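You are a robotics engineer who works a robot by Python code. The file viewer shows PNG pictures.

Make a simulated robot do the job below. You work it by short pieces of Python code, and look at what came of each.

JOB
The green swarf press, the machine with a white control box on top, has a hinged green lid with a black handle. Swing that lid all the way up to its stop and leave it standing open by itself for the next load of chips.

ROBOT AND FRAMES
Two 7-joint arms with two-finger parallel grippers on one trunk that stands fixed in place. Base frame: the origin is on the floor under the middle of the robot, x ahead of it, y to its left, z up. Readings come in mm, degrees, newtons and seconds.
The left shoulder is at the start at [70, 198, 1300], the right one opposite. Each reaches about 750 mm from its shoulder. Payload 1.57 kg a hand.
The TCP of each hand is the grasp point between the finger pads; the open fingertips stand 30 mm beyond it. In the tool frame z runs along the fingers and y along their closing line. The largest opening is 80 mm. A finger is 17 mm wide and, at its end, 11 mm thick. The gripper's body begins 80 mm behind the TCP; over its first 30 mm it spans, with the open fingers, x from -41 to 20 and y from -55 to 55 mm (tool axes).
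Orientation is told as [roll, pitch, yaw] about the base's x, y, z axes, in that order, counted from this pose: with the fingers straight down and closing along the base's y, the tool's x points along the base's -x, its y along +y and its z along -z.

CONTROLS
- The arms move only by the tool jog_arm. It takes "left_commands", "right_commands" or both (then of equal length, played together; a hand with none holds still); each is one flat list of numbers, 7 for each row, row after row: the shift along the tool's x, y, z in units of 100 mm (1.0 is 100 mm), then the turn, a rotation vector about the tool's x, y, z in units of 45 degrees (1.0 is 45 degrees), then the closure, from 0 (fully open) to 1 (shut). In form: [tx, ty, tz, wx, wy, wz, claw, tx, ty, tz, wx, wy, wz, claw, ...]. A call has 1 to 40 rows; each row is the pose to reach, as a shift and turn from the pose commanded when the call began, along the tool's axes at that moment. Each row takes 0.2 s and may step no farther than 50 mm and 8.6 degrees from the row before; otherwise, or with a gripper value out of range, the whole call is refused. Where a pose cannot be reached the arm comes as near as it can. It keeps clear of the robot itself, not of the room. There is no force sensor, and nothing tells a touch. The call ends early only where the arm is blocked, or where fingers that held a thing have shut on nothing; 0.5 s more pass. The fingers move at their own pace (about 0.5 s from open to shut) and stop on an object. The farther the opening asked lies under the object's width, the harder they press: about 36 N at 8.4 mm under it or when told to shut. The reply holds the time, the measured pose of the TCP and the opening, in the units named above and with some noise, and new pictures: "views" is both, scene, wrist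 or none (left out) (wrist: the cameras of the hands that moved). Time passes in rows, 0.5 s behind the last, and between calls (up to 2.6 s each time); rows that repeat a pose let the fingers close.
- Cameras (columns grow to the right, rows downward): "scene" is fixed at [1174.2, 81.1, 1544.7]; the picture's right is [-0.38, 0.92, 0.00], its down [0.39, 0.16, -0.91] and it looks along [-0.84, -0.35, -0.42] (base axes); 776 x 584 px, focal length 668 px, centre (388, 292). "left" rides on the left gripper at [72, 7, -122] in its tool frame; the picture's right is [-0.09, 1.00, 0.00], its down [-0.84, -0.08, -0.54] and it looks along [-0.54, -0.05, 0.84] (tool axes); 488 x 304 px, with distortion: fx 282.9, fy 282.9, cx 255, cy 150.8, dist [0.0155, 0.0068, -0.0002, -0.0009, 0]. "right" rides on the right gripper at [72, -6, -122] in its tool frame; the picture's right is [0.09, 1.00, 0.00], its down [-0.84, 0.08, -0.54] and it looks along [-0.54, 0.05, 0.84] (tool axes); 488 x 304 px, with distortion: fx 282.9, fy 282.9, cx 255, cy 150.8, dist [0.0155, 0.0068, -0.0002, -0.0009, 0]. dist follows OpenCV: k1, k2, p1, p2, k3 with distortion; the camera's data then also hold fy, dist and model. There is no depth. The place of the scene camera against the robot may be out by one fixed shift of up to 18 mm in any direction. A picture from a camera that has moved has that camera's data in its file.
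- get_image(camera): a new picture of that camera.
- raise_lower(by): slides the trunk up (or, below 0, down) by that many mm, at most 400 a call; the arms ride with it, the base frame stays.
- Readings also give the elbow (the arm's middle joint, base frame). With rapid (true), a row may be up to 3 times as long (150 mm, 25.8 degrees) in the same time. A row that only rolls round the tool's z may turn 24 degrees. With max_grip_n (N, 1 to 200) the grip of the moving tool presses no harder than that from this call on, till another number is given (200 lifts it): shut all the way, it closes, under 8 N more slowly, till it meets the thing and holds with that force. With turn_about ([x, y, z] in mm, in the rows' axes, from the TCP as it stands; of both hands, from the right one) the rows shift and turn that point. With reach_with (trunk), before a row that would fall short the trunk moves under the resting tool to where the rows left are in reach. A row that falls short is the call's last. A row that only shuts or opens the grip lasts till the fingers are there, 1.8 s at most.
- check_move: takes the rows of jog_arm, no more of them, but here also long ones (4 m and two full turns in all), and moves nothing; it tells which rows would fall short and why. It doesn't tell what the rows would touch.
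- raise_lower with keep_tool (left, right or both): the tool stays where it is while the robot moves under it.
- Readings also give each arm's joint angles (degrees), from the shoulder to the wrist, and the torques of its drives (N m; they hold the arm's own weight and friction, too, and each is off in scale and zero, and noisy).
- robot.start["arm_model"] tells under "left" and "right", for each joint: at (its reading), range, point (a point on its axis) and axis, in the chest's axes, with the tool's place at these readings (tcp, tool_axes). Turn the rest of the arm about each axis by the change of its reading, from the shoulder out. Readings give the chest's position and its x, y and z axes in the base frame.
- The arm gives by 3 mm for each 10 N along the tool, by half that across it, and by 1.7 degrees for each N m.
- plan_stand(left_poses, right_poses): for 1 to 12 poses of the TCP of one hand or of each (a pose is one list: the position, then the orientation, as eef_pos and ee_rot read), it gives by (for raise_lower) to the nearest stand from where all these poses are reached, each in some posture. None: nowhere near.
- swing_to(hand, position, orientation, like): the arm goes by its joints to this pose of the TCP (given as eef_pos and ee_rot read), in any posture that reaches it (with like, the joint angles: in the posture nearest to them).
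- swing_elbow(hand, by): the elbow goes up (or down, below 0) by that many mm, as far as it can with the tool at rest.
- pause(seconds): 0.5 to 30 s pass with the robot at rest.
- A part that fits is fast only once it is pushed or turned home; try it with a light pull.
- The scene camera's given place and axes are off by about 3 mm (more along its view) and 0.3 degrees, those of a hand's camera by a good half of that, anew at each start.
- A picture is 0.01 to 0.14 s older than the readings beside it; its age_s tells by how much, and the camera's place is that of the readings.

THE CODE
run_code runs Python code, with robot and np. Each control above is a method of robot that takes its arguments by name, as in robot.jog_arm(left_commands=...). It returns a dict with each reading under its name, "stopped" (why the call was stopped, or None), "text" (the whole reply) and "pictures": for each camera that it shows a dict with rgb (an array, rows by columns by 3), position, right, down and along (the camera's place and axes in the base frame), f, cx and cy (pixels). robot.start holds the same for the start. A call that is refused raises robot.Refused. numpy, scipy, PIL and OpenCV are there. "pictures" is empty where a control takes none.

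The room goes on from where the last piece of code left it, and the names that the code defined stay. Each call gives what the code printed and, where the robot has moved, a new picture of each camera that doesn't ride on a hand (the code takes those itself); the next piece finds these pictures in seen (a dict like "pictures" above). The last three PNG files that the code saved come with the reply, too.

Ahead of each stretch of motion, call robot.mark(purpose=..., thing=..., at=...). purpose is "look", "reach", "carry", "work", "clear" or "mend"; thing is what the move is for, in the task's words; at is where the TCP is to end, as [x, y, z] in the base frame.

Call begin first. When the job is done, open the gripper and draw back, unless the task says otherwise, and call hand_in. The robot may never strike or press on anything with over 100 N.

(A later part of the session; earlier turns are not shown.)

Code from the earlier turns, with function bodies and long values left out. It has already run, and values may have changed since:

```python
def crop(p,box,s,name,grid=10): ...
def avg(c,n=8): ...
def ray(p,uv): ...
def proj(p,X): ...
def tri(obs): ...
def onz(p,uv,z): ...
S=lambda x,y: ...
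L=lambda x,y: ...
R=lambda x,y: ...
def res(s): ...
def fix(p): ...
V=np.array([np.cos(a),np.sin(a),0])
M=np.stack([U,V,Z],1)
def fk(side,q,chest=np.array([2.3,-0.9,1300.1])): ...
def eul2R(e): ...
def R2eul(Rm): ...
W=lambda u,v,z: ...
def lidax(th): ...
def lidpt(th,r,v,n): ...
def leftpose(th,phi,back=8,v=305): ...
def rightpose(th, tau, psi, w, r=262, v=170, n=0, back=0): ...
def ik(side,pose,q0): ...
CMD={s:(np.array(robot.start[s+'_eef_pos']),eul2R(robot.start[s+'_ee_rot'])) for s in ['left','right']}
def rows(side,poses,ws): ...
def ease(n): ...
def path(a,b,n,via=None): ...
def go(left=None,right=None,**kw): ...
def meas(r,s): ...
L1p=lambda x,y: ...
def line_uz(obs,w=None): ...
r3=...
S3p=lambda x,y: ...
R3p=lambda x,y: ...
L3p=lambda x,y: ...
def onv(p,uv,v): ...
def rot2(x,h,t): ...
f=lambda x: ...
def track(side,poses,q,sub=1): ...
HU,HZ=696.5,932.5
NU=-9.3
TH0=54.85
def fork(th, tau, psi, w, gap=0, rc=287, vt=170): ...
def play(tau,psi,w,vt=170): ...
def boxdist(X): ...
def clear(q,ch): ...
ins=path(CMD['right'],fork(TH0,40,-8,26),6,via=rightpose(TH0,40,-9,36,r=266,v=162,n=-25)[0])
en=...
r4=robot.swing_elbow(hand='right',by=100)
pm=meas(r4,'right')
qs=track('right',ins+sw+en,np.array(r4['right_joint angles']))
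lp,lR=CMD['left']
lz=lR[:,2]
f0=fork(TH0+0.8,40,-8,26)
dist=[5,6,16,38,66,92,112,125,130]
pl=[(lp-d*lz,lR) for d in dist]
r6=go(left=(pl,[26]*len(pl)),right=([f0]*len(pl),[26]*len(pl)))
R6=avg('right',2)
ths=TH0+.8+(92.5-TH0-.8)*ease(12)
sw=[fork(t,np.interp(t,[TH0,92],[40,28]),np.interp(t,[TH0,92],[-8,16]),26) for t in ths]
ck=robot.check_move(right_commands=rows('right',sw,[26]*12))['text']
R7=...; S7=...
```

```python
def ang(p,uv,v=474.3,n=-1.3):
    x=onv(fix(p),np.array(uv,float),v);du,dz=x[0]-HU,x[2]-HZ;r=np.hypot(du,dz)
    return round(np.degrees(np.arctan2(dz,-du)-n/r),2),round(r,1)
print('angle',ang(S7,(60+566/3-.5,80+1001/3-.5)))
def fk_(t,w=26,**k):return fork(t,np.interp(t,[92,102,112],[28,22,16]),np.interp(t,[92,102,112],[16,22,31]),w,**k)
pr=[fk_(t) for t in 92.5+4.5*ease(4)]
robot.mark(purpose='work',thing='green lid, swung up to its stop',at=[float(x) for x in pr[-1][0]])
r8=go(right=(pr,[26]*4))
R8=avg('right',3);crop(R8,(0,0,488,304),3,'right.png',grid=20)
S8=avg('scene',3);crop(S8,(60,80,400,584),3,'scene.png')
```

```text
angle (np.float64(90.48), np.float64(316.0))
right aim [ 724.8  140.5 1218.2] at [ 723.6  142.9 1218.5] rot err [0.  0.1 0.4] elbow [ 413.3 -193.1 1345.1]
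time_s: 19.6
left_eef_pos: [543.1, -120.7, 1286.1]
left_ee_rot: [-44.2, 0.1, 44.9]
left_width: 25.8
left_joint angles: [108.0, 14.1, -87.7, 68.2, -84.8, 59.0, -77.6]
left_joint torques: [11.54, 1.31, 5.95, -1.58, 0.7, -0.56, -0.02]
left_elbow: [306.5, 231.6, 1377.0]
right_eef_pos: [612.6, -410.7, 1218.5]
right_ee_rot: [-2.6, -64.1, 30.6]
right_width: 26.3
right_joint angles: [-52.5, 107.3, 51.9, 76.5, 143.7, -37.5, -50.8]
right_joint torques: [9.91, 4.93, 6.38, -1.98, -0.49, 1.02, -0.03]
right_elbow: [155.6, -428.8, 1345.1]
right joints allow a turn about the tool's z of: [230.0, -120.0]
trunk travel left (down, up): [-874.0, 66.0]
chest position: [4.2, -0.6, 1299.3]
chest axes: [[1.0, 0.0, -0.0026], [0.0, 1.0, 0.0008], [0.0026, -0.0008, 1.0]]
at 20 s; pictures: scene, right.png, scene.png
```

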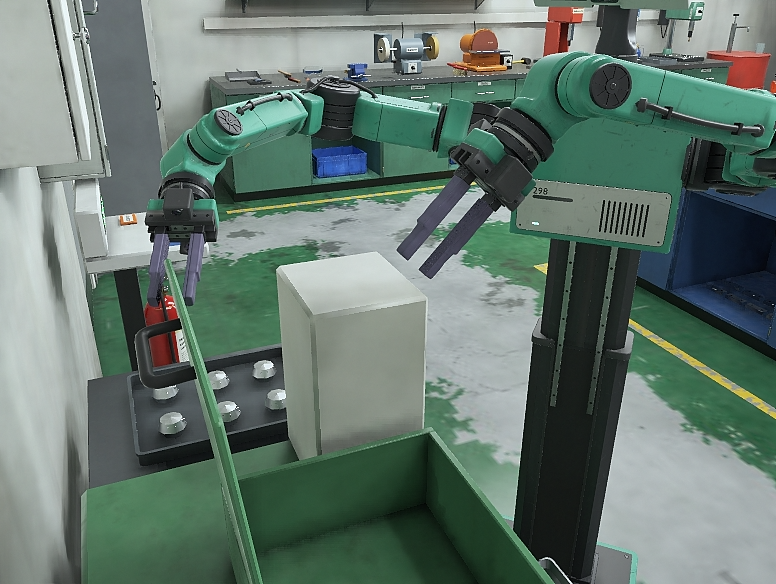

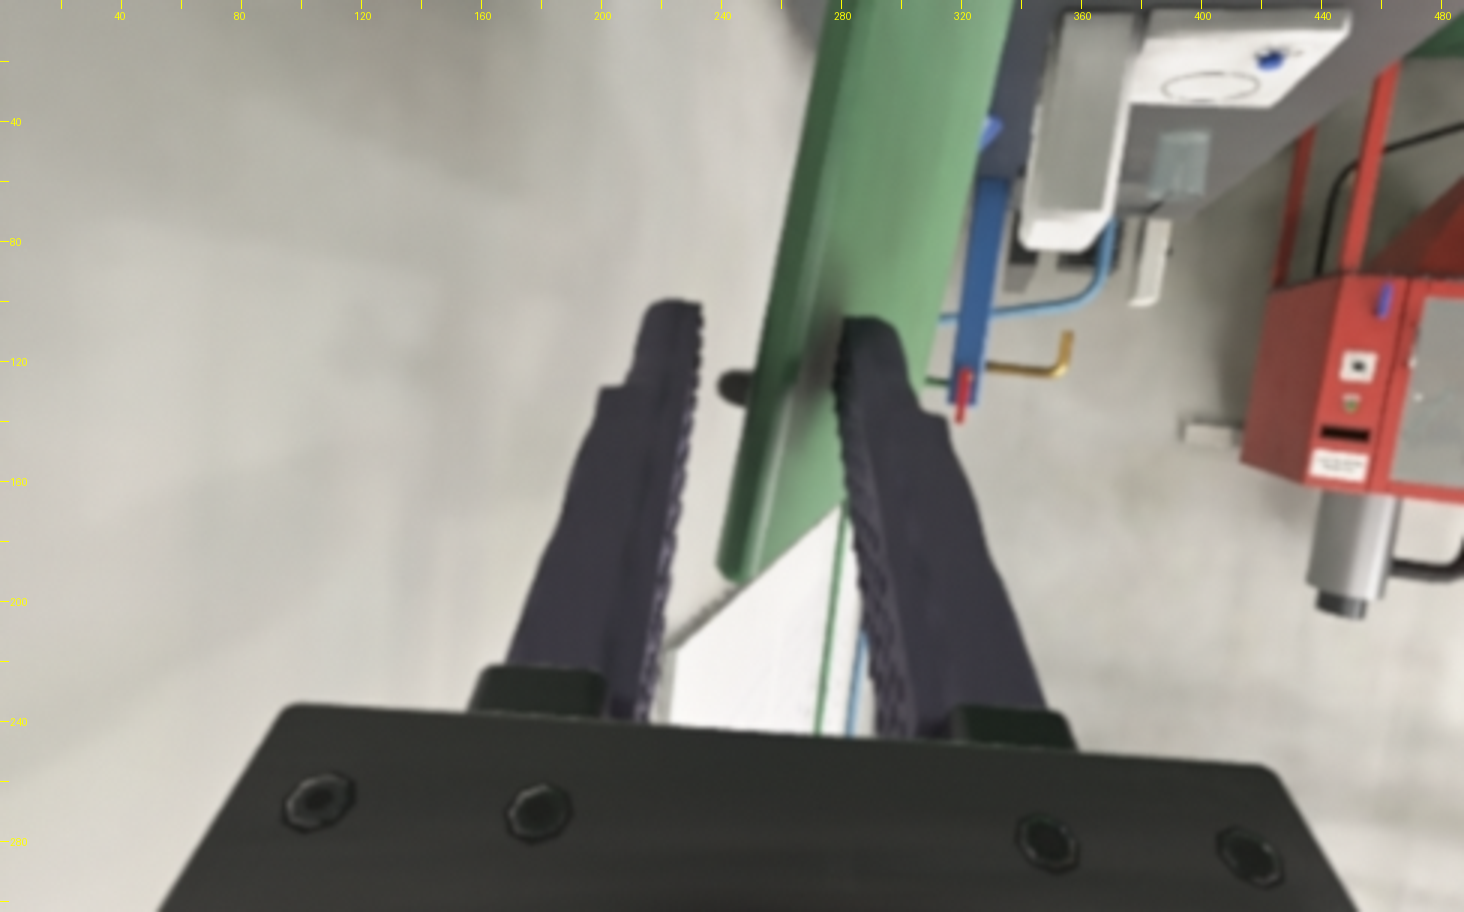

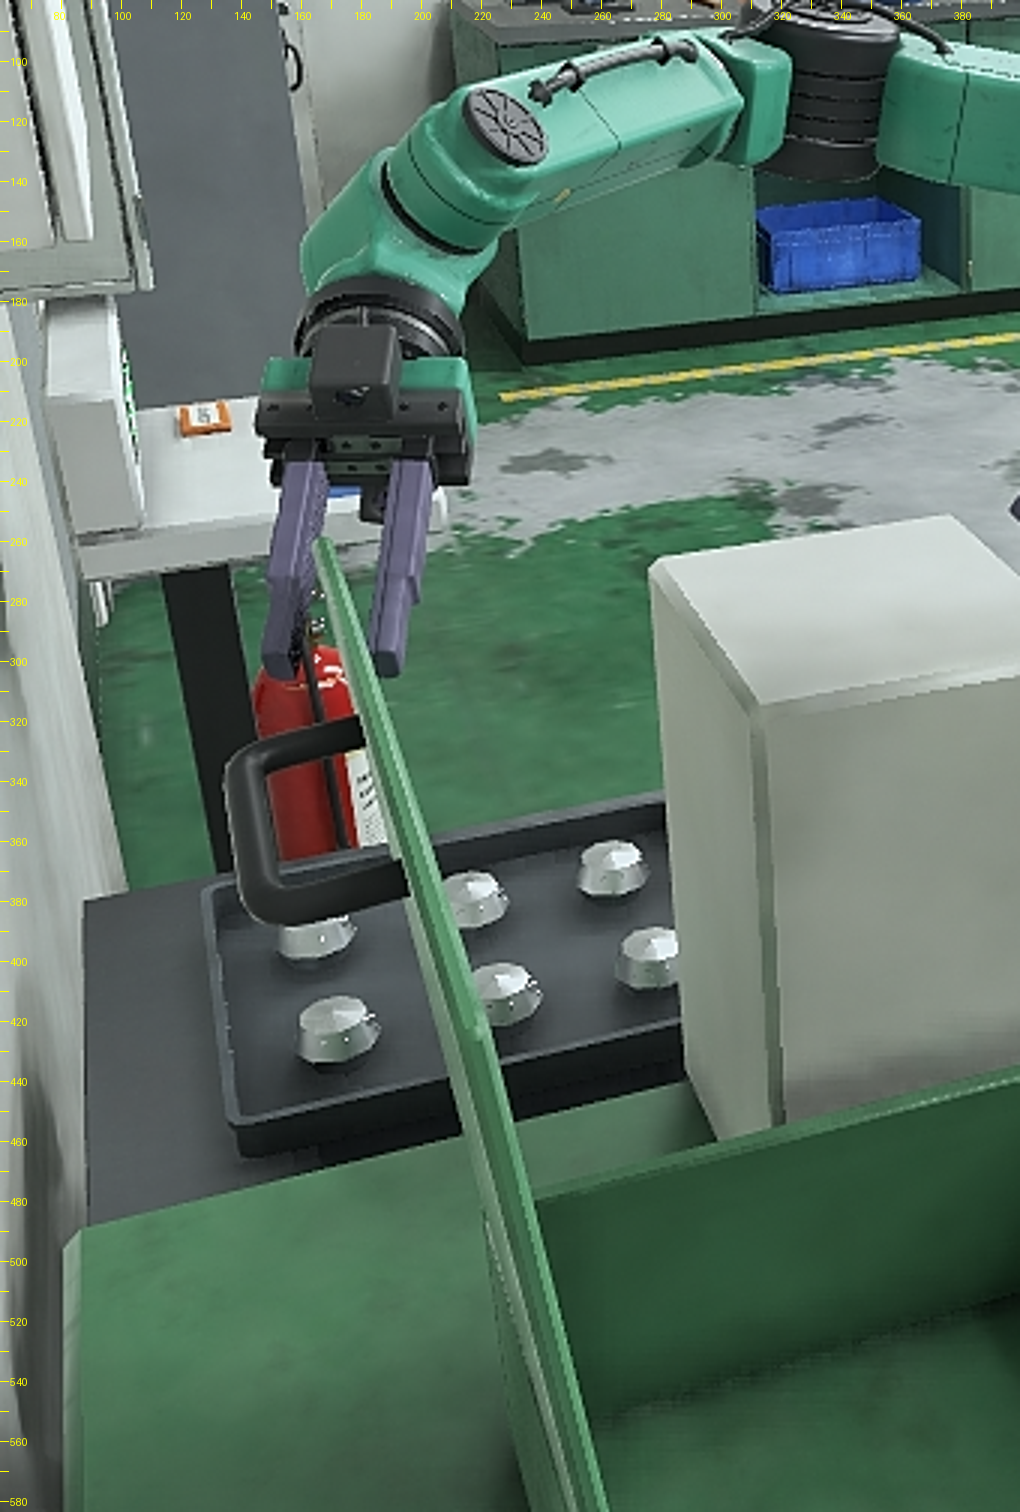

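```python
print('angle',ang(S8,(60+466/3-.5,80+1028/3-.5)))
def angw(p,xy,n=-1.3):
    x=onv(p,np.array(xy)/3-.5,140.5);du,dz=x[0]-HU,x[2]-HZ;r=np.hypot(du,dz)
    return round(np.degrees(np.arctan2(dz,-du)-n/r),2),round(r,1)
print(angw(R7,(838,3)),angw(R7,(726,570)),angw(R8,(829,3)),angw(R8,(716,565)))
print('moved since',np.abs(avg('scene',3)['rgb'][380:460,190:240].astype(float)-S8['rgb'][380:460,190:240]).mean())
pr=[fk_(t) for t in 97+4.5*ease(4)]
robot.mark(purpose='work',thing='green lid, swung up to its stop',at=[float(x) for x in pr[-1][0]])
r9=go(right=(pr,[26]*4),max_grip_n=12)
R9=avg('right',3);crop(R9,(0,0,488,304),3,'right.png',grid=20)
S9=avg('scene',3);crop(S9,(60,80,400,584),3,'scene.png')
```

```text
angle (np.float64(94.73), np.float64(315.7))
(np.float64(91.56), np.float64(220.6)) (np.float64(91.52), np.float64(313.1)) (np.float64(96.36), np.float64(223.6)) (np.float64(96.2), np.float64(315.0))
moved since 0.4841666666666667
right aim [ 745.6  139.8 1215.7] at [ 744.4  142.  1217.9] rot err [-0.4  0.   0.1] elbow [ 419.7 -181.3 1342.2]
time_s: 20.8
left_eef_pos: [542.9, -120.9, 1286.2]
left_ee_rot: [-44.2, 0.1, 44.9]
left_width: 25.8
left_joint angles: [108.0, 14.1, -87.6, 68.2, -84.8, 59.0, -77.6]
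left_joint torques: [11.8, 1.34, 5.95, -1.47, 0.71, -0.53, -0.01]
left_elbow: [306.5, 231.6, 1377.0]
right_eef_pos: [626.7, -426.1, 1217.9]
right_ee_rot: [6.2, -64.7, 19.4]
right_width: 26.3
right_joint angles: [-57.8, 110.9, 55.0, 68.6, 149.2, -38.3, -51.5]
right_joint torques: [10.56, 5.21, 5.82, -2.67, -0.49, 1.1, 0.06]
right_elbow: [168.5, -425.0, 1342.2]
right joints allow a turn about the tool's z of: [230.0, -120.0]
trunk travel left (down, up): [-874.0, 66.0]
chest position: [4.0, -0.8, 1299.3]
chest axes: [[1.0, 0.0, -0.0024], [0.0, 1.0, 0.0009], [0.0024, -0.0009, 1.0]]
at 21 s; pictures: scene, right.png, scene.png
```

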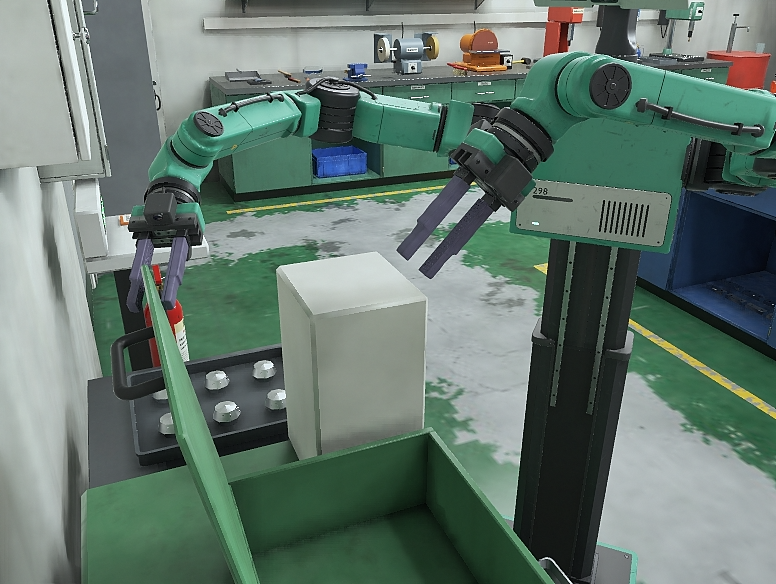

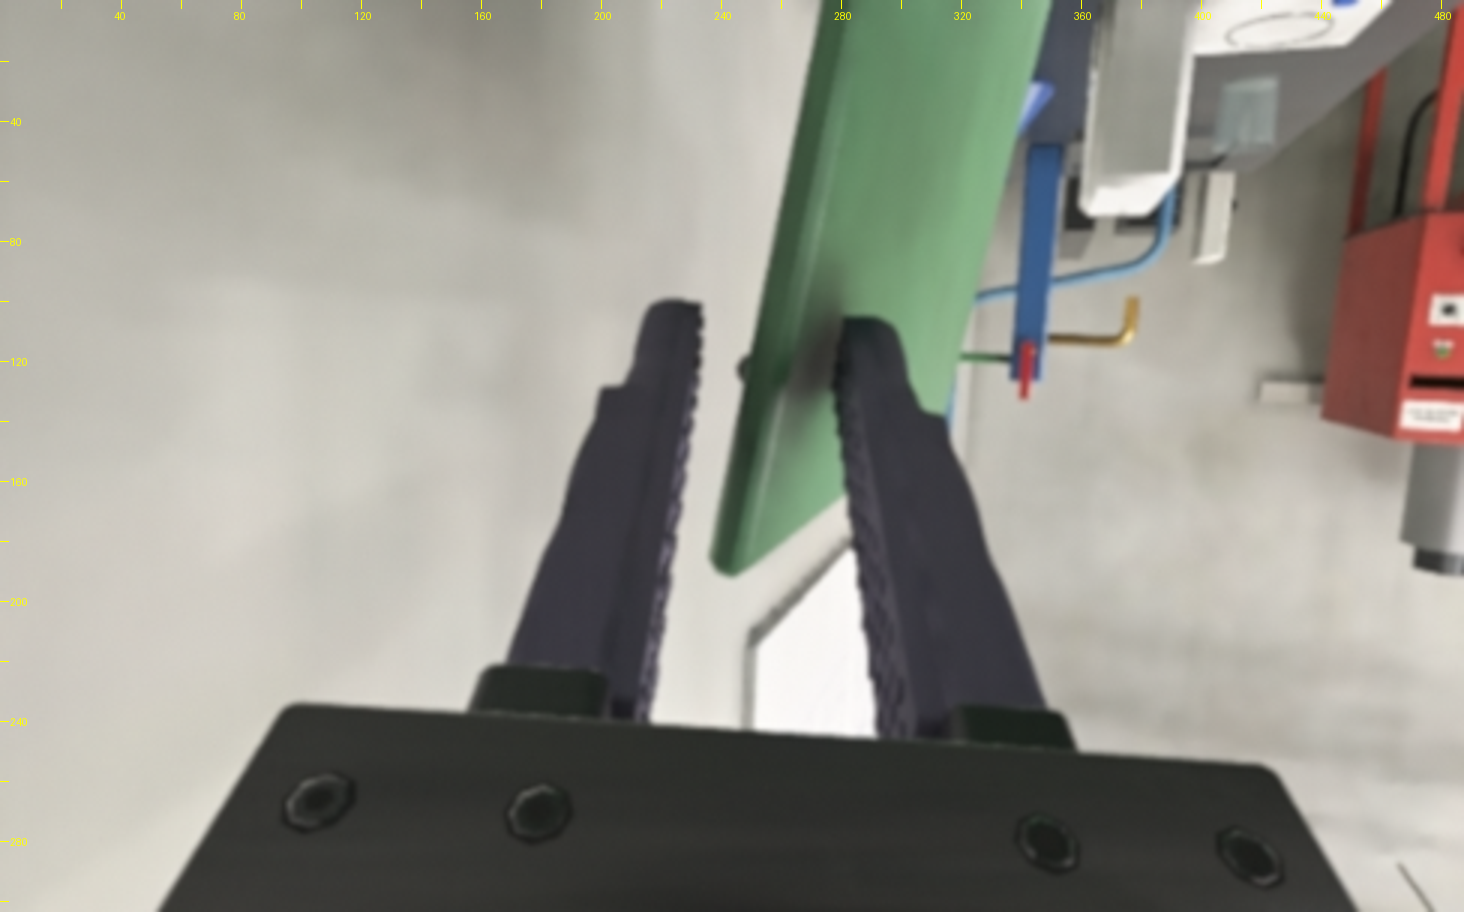

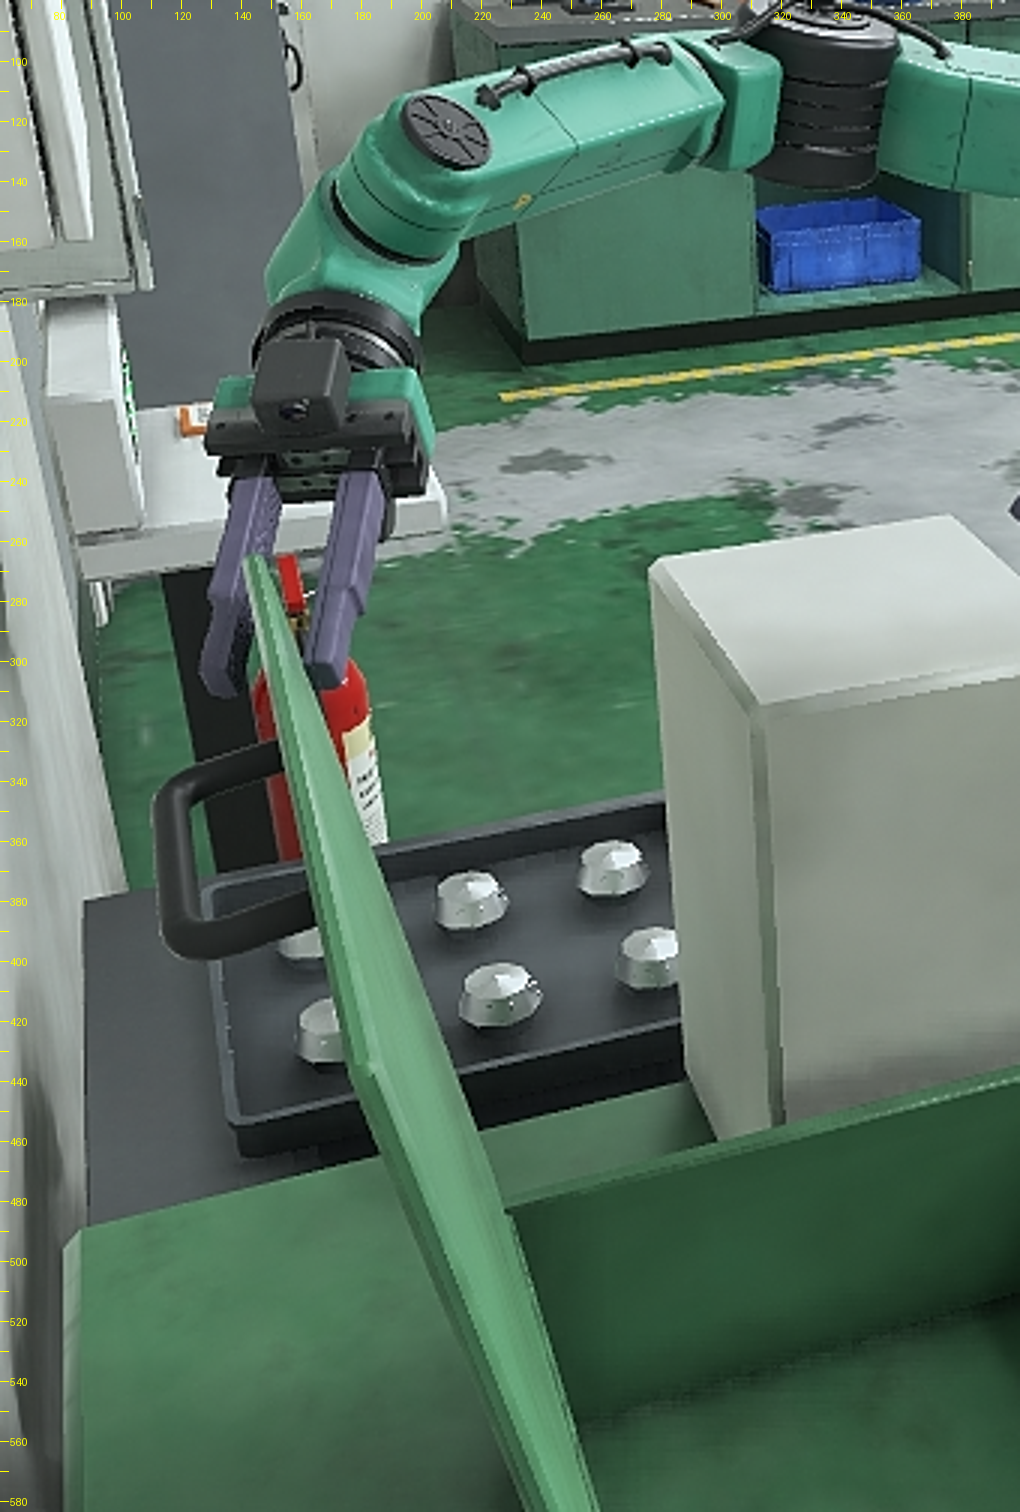

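```python
print('angle',ang(S9,(60+349/3-.5,80+1070/3-.5)),angw(R9,(822,3)),angw(R9,(710,557)))
ws=[26,29,32,32]
pr=[fk_(t,w) for t,w in zip(101.5+5*ease(4),ws)]
print(robot.check_move(right_commands=rows('right',pr,ws))['text'])
robot.mark(purpose='work',thing='green lid, swung up to its stop',at=[float(x) for x in pr[-1][0]])
r10=go(right=(pr,ws))
R10=avg('right',3);crop(R10,(0,0,488,304),3,'right.png',grid=20)
S10=avg('scene',3);crop(S10,(60,80,400,584),3,'scene.png')
```

```text
angle (np.float64(99.66), np.float64(314.8)) (np.float64(100.72), np.float64(222.8)) (np.float64(100.51), np.float64(313.6))
every row is in reach
right aim [ 770.5  137.9 1210.8] at [ 748.7  139.3 1215.7] rot err [-0.6  0.1  3.5] elbow [ 427.5 -154.2 1341.9]
time_s: 22.2
left_eef_pos: [536.4, -114.4, 1290.7]
left_ee_rot: [-44.7, 0.1, 44.9]
left_width: 25.8
left_joint angles: [107.8, 13.7, -87.6, 67.3, -84.6, 59.0, -78.2]
left_joint torques: [11.65, 1.22, 5.89, -1.53, 0.69, -0.58, -0.01]
left_elbow: [308.2, 232.4, 1376.1]
right_eef_pos: [627.8, -431.0, 1215.7]
right_ee_rot: [15.2, -64.3, 10.0]
right_width: 37.1
right_joint angles: [-65.4, 115.7, 60.2, 57.3, 155.2, -43.1, -53.4]
right_joint torques: [13.6, -0.1, 6.64, -10.62, -1.85, 7.8, 0.4]
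right_elbow: [193.2, -411.4, 1341.9]
right joints allow a turn about the tool's z of: [220.0, -120.0]
trunk travel left (down, up): [-874.0, 66.0]
chest position: [-6.2, 5.2, 1299.1]
chest axes: [[1.0, 0.0001, 0.0056], [-0.0001, 1.0, -0.0047], [-0.0056, 0.0047, 1.0]]
at 22 s; pictures: scene, right.png, scene.png
```

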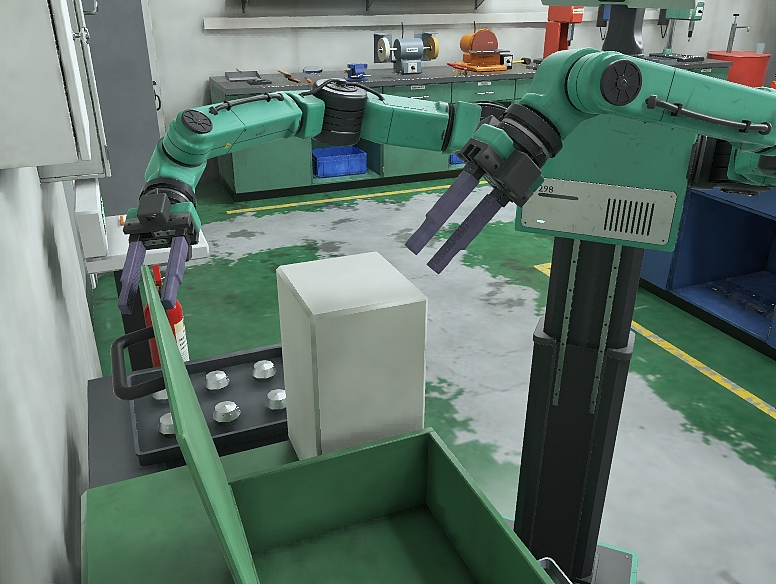

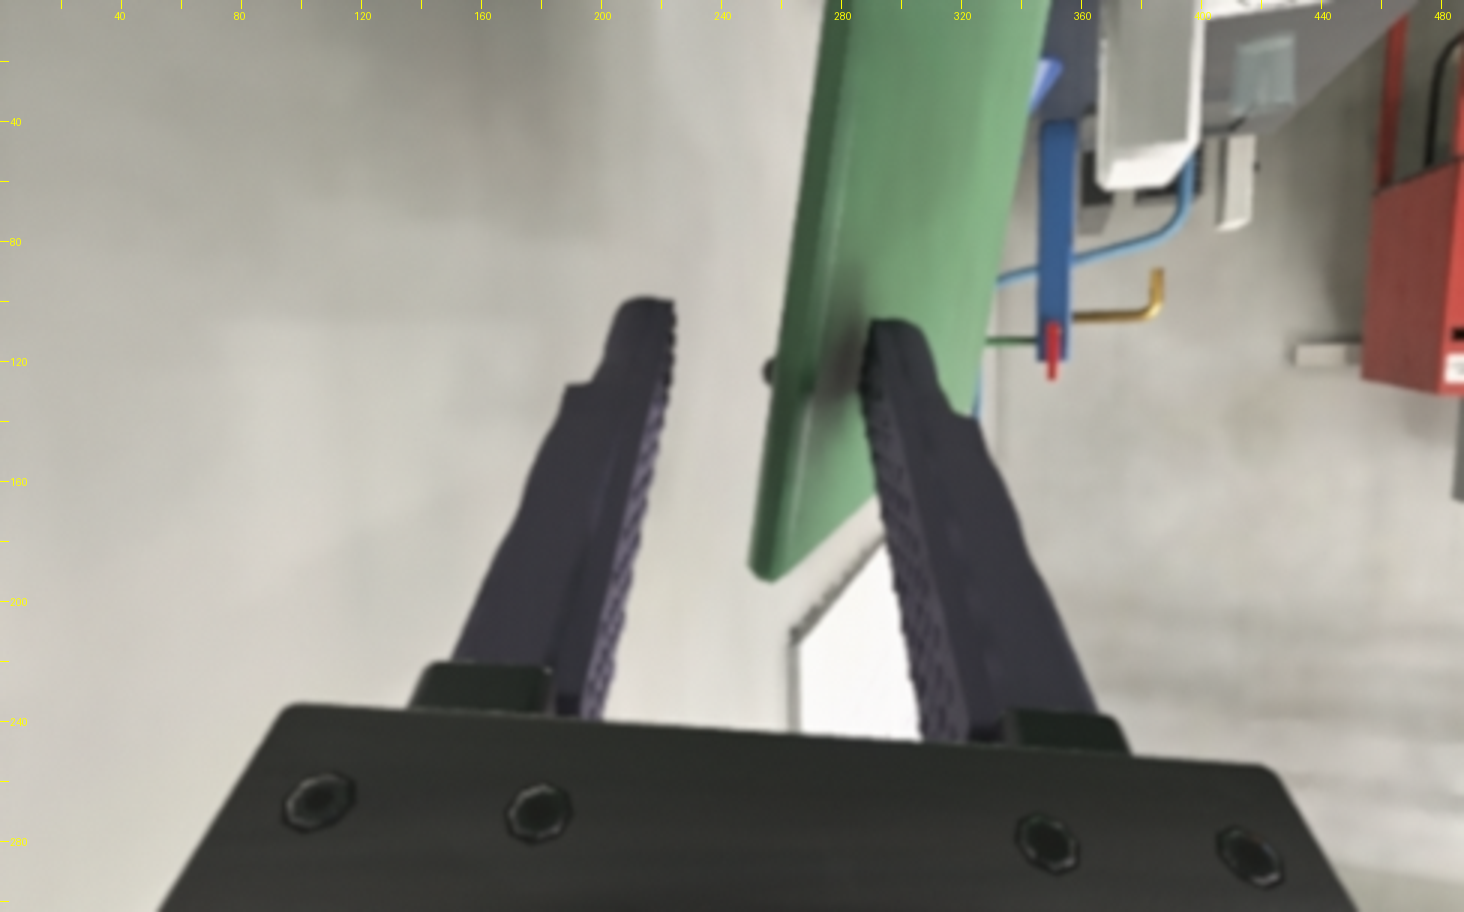

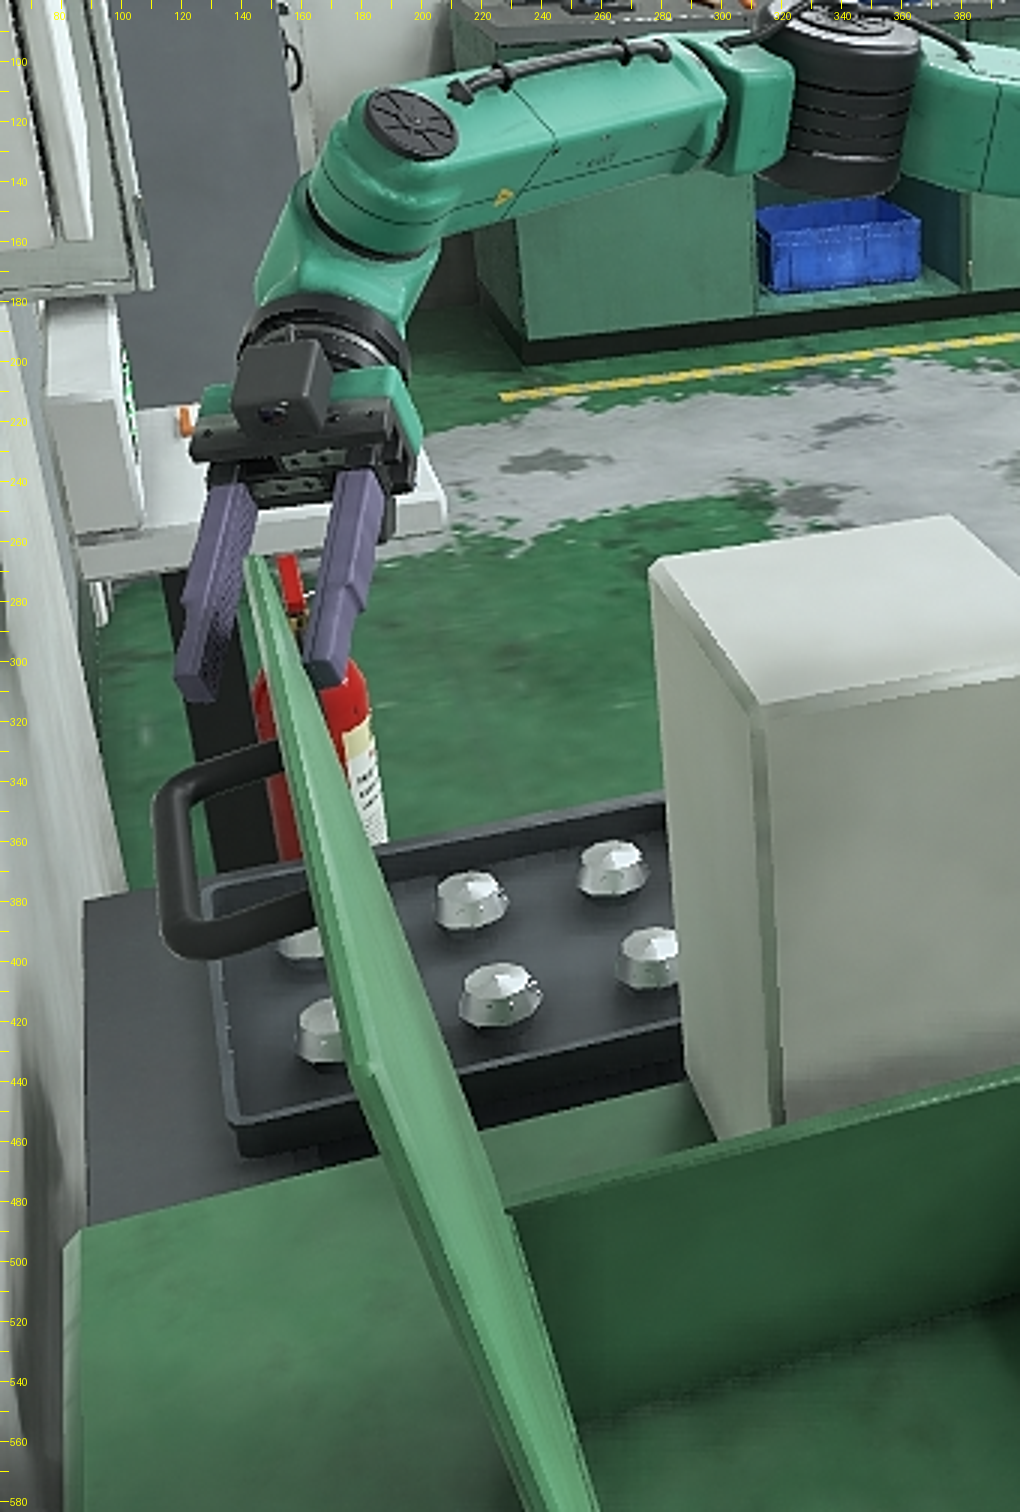

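```python
rel=fork(100.3,20,22,60,gap=12)
er,en=lidax(100);out=-(V*np.cos(np.radians(22))-er*np.sin(np.radians(22)))
end=(W(660,45,1275),fork(92,30,16,80)[1])
pr=path(CMD['right'],rel,3)+path(rel,end,7,via=rel[0]+85*out)
ws=[50,60,64,72,80,80,80,80,80,80]
for (p,Rm),w in zip(pr,ws):
    tips=[p+Rm@np.array([0,s*w/2,30])-W(HU,0,HZ) for s in (1,-1)];print([(round(t@V),round(t@en)) for t in tips])
ck=robot.check_move(right_commands=rows('right',pr,ws))['text'];print(ck)
if 'every row' in ck:
    robot.mark(purpose='clear',thing='green lid standing open',at=[float(x) for x in end[0]])
    r11=go(right=(pr,ws),left=([CMD['left']]*len(pr),[80]*len(pr)))
    R11=avg('right',3);crop(R11,(0,0,488,304),2,'right.png',grid=20)
    L11=avg('left',3);crop(L11,(0,0,488,304),2,'left.png',grid=20)
    S11=avg('scene',3);crop(S11,(60,80,400,584),3,'scene.png')
    print('lid change',np.abs(S11['rgb'][380:560,150:240].astype(float)-S10['rgb'][380:560,150:240]).mean())
```

```text
[(172, 6), (152, 52)]
[(172, -12), (149, 43)]
[(171, -22), (148, 38)]
[(161, -26), (136, 41)]
[(142, -34), (116, 41)]
[(120, -44), (95, 30)]
[(101, -63), (78, 11)]
[(88, -87), (67, -13)]
[(82, -110), (62, -35)]
[(80, -123), (60, -48)]
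every row is in reach
left aim [ 471.4  300.  1284.7] at [ 469.6  299.6 1285.1] rot err [ 0.   0.1 -0.1] elbow [  50.1  381.7 1376.7]
right aim [ 660.   45. 1275.] at [ 657.2   47.5 1275.7] rot err [-0.1 -0.1  0.1] elbow [ 363.9 -268.5 1266.4]
time_s: 25.4
left_eef_pos: [543.9, -120.3, 1285.1]
left_ee_rot: [-43.9, 0.0, 44.9]
left_width: 79.7
left_joint angles: [108.1, 14.3, -87.7, 68.3, -84.8, 59.4, -77.8]
left_joint torques: [11.85, 1.45, 5.97, -1.51, 0.66, -0.54, 0.02]
left_elbow: [305.4, 234.4, 1376.7]
right_eef_pos: [498.2, -431.2, 1275.7]
right_ee_rot: [-12.2, -59.8, 41.8]
right_width: 79.8
right_joint angles: [-33.3, 77.7, 61.0, 103.4, 109.6, -62.4, -31.5]
right_joint torques: [5.37, 8.52, 6.48, 0.69, -0.34, 0.61, 0.0]
right_elbow: [67.4, -447.2, 1266.4]
left joints allow a turn about the tool's z of: [90.0, -250.0]
right joints allow a turn about the tool's z of: [200.0, -140.0]
trunk travel left (down, up): [-874.0, 66.0]
chest position: [2.9, -2.1, 1300.3]
chest axes: [[1.0, 0.0, -0.0024], [0.0, 1.0, 0.0015], [0.0024, -0.0015, 1.0]]
lid change 0.957716049382716
at 25 s; pictures: scene, right.png, left.png, scene.png
```

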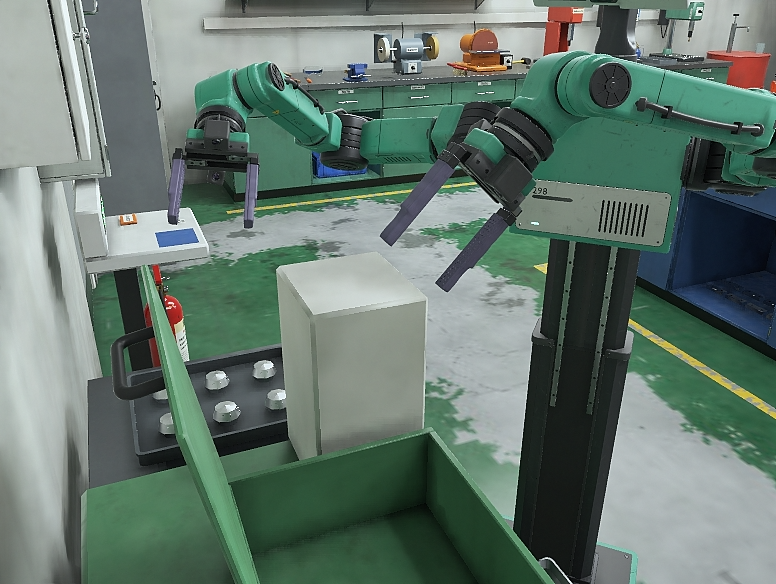

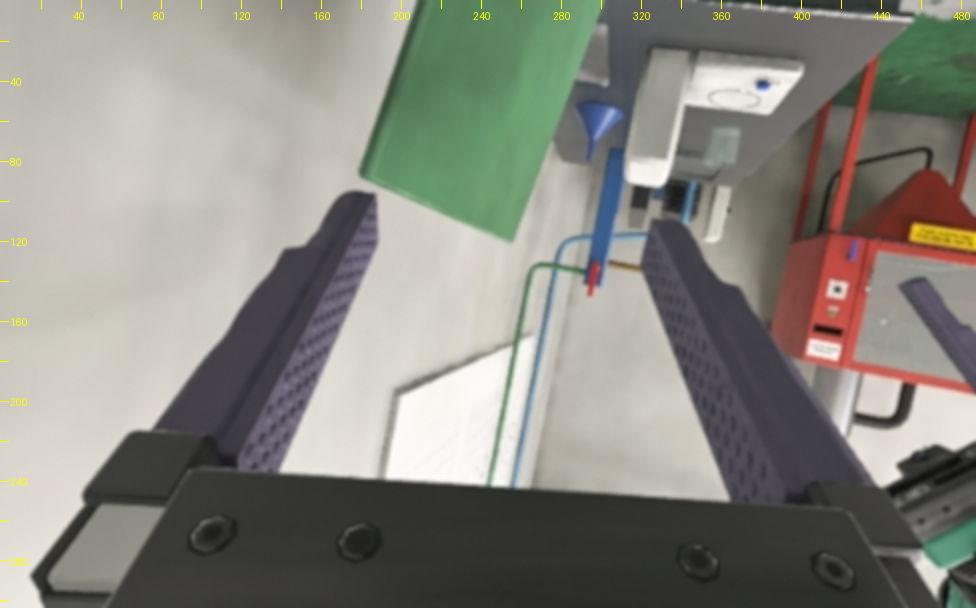

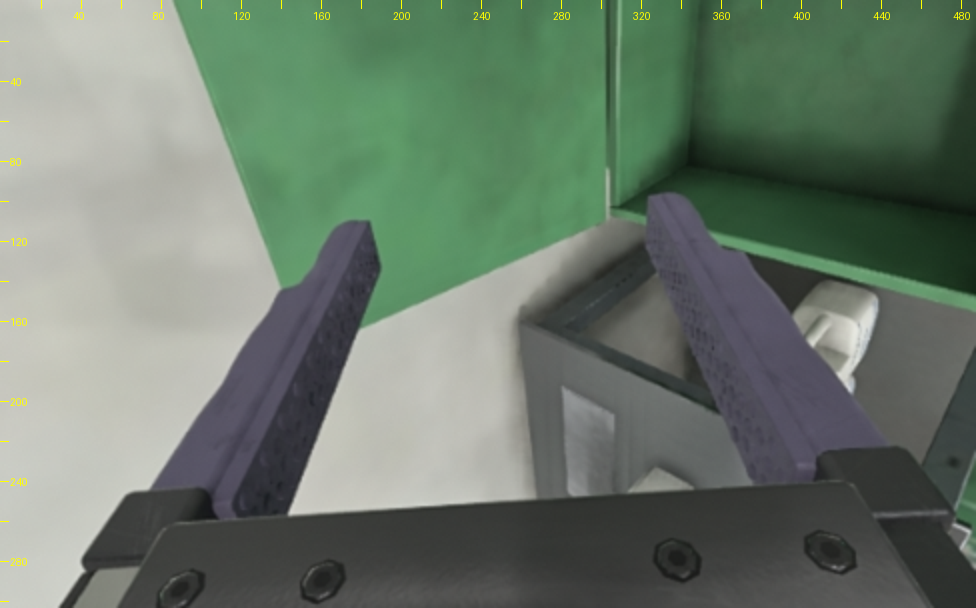

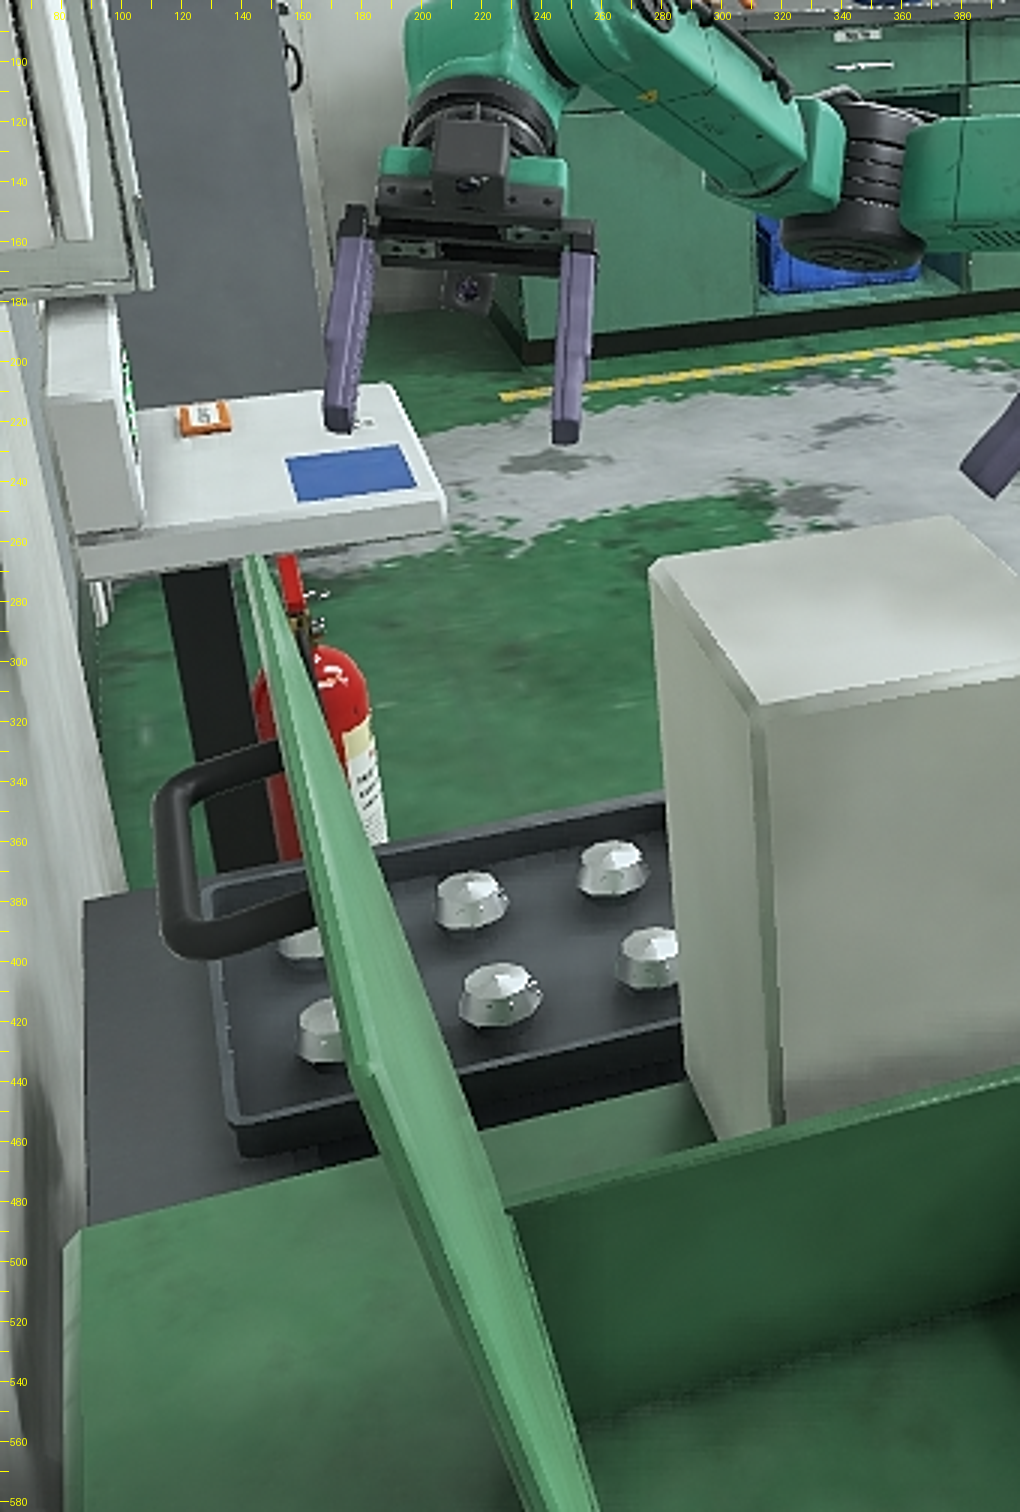

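Request:
hand_in()

```text
Handed in.
```

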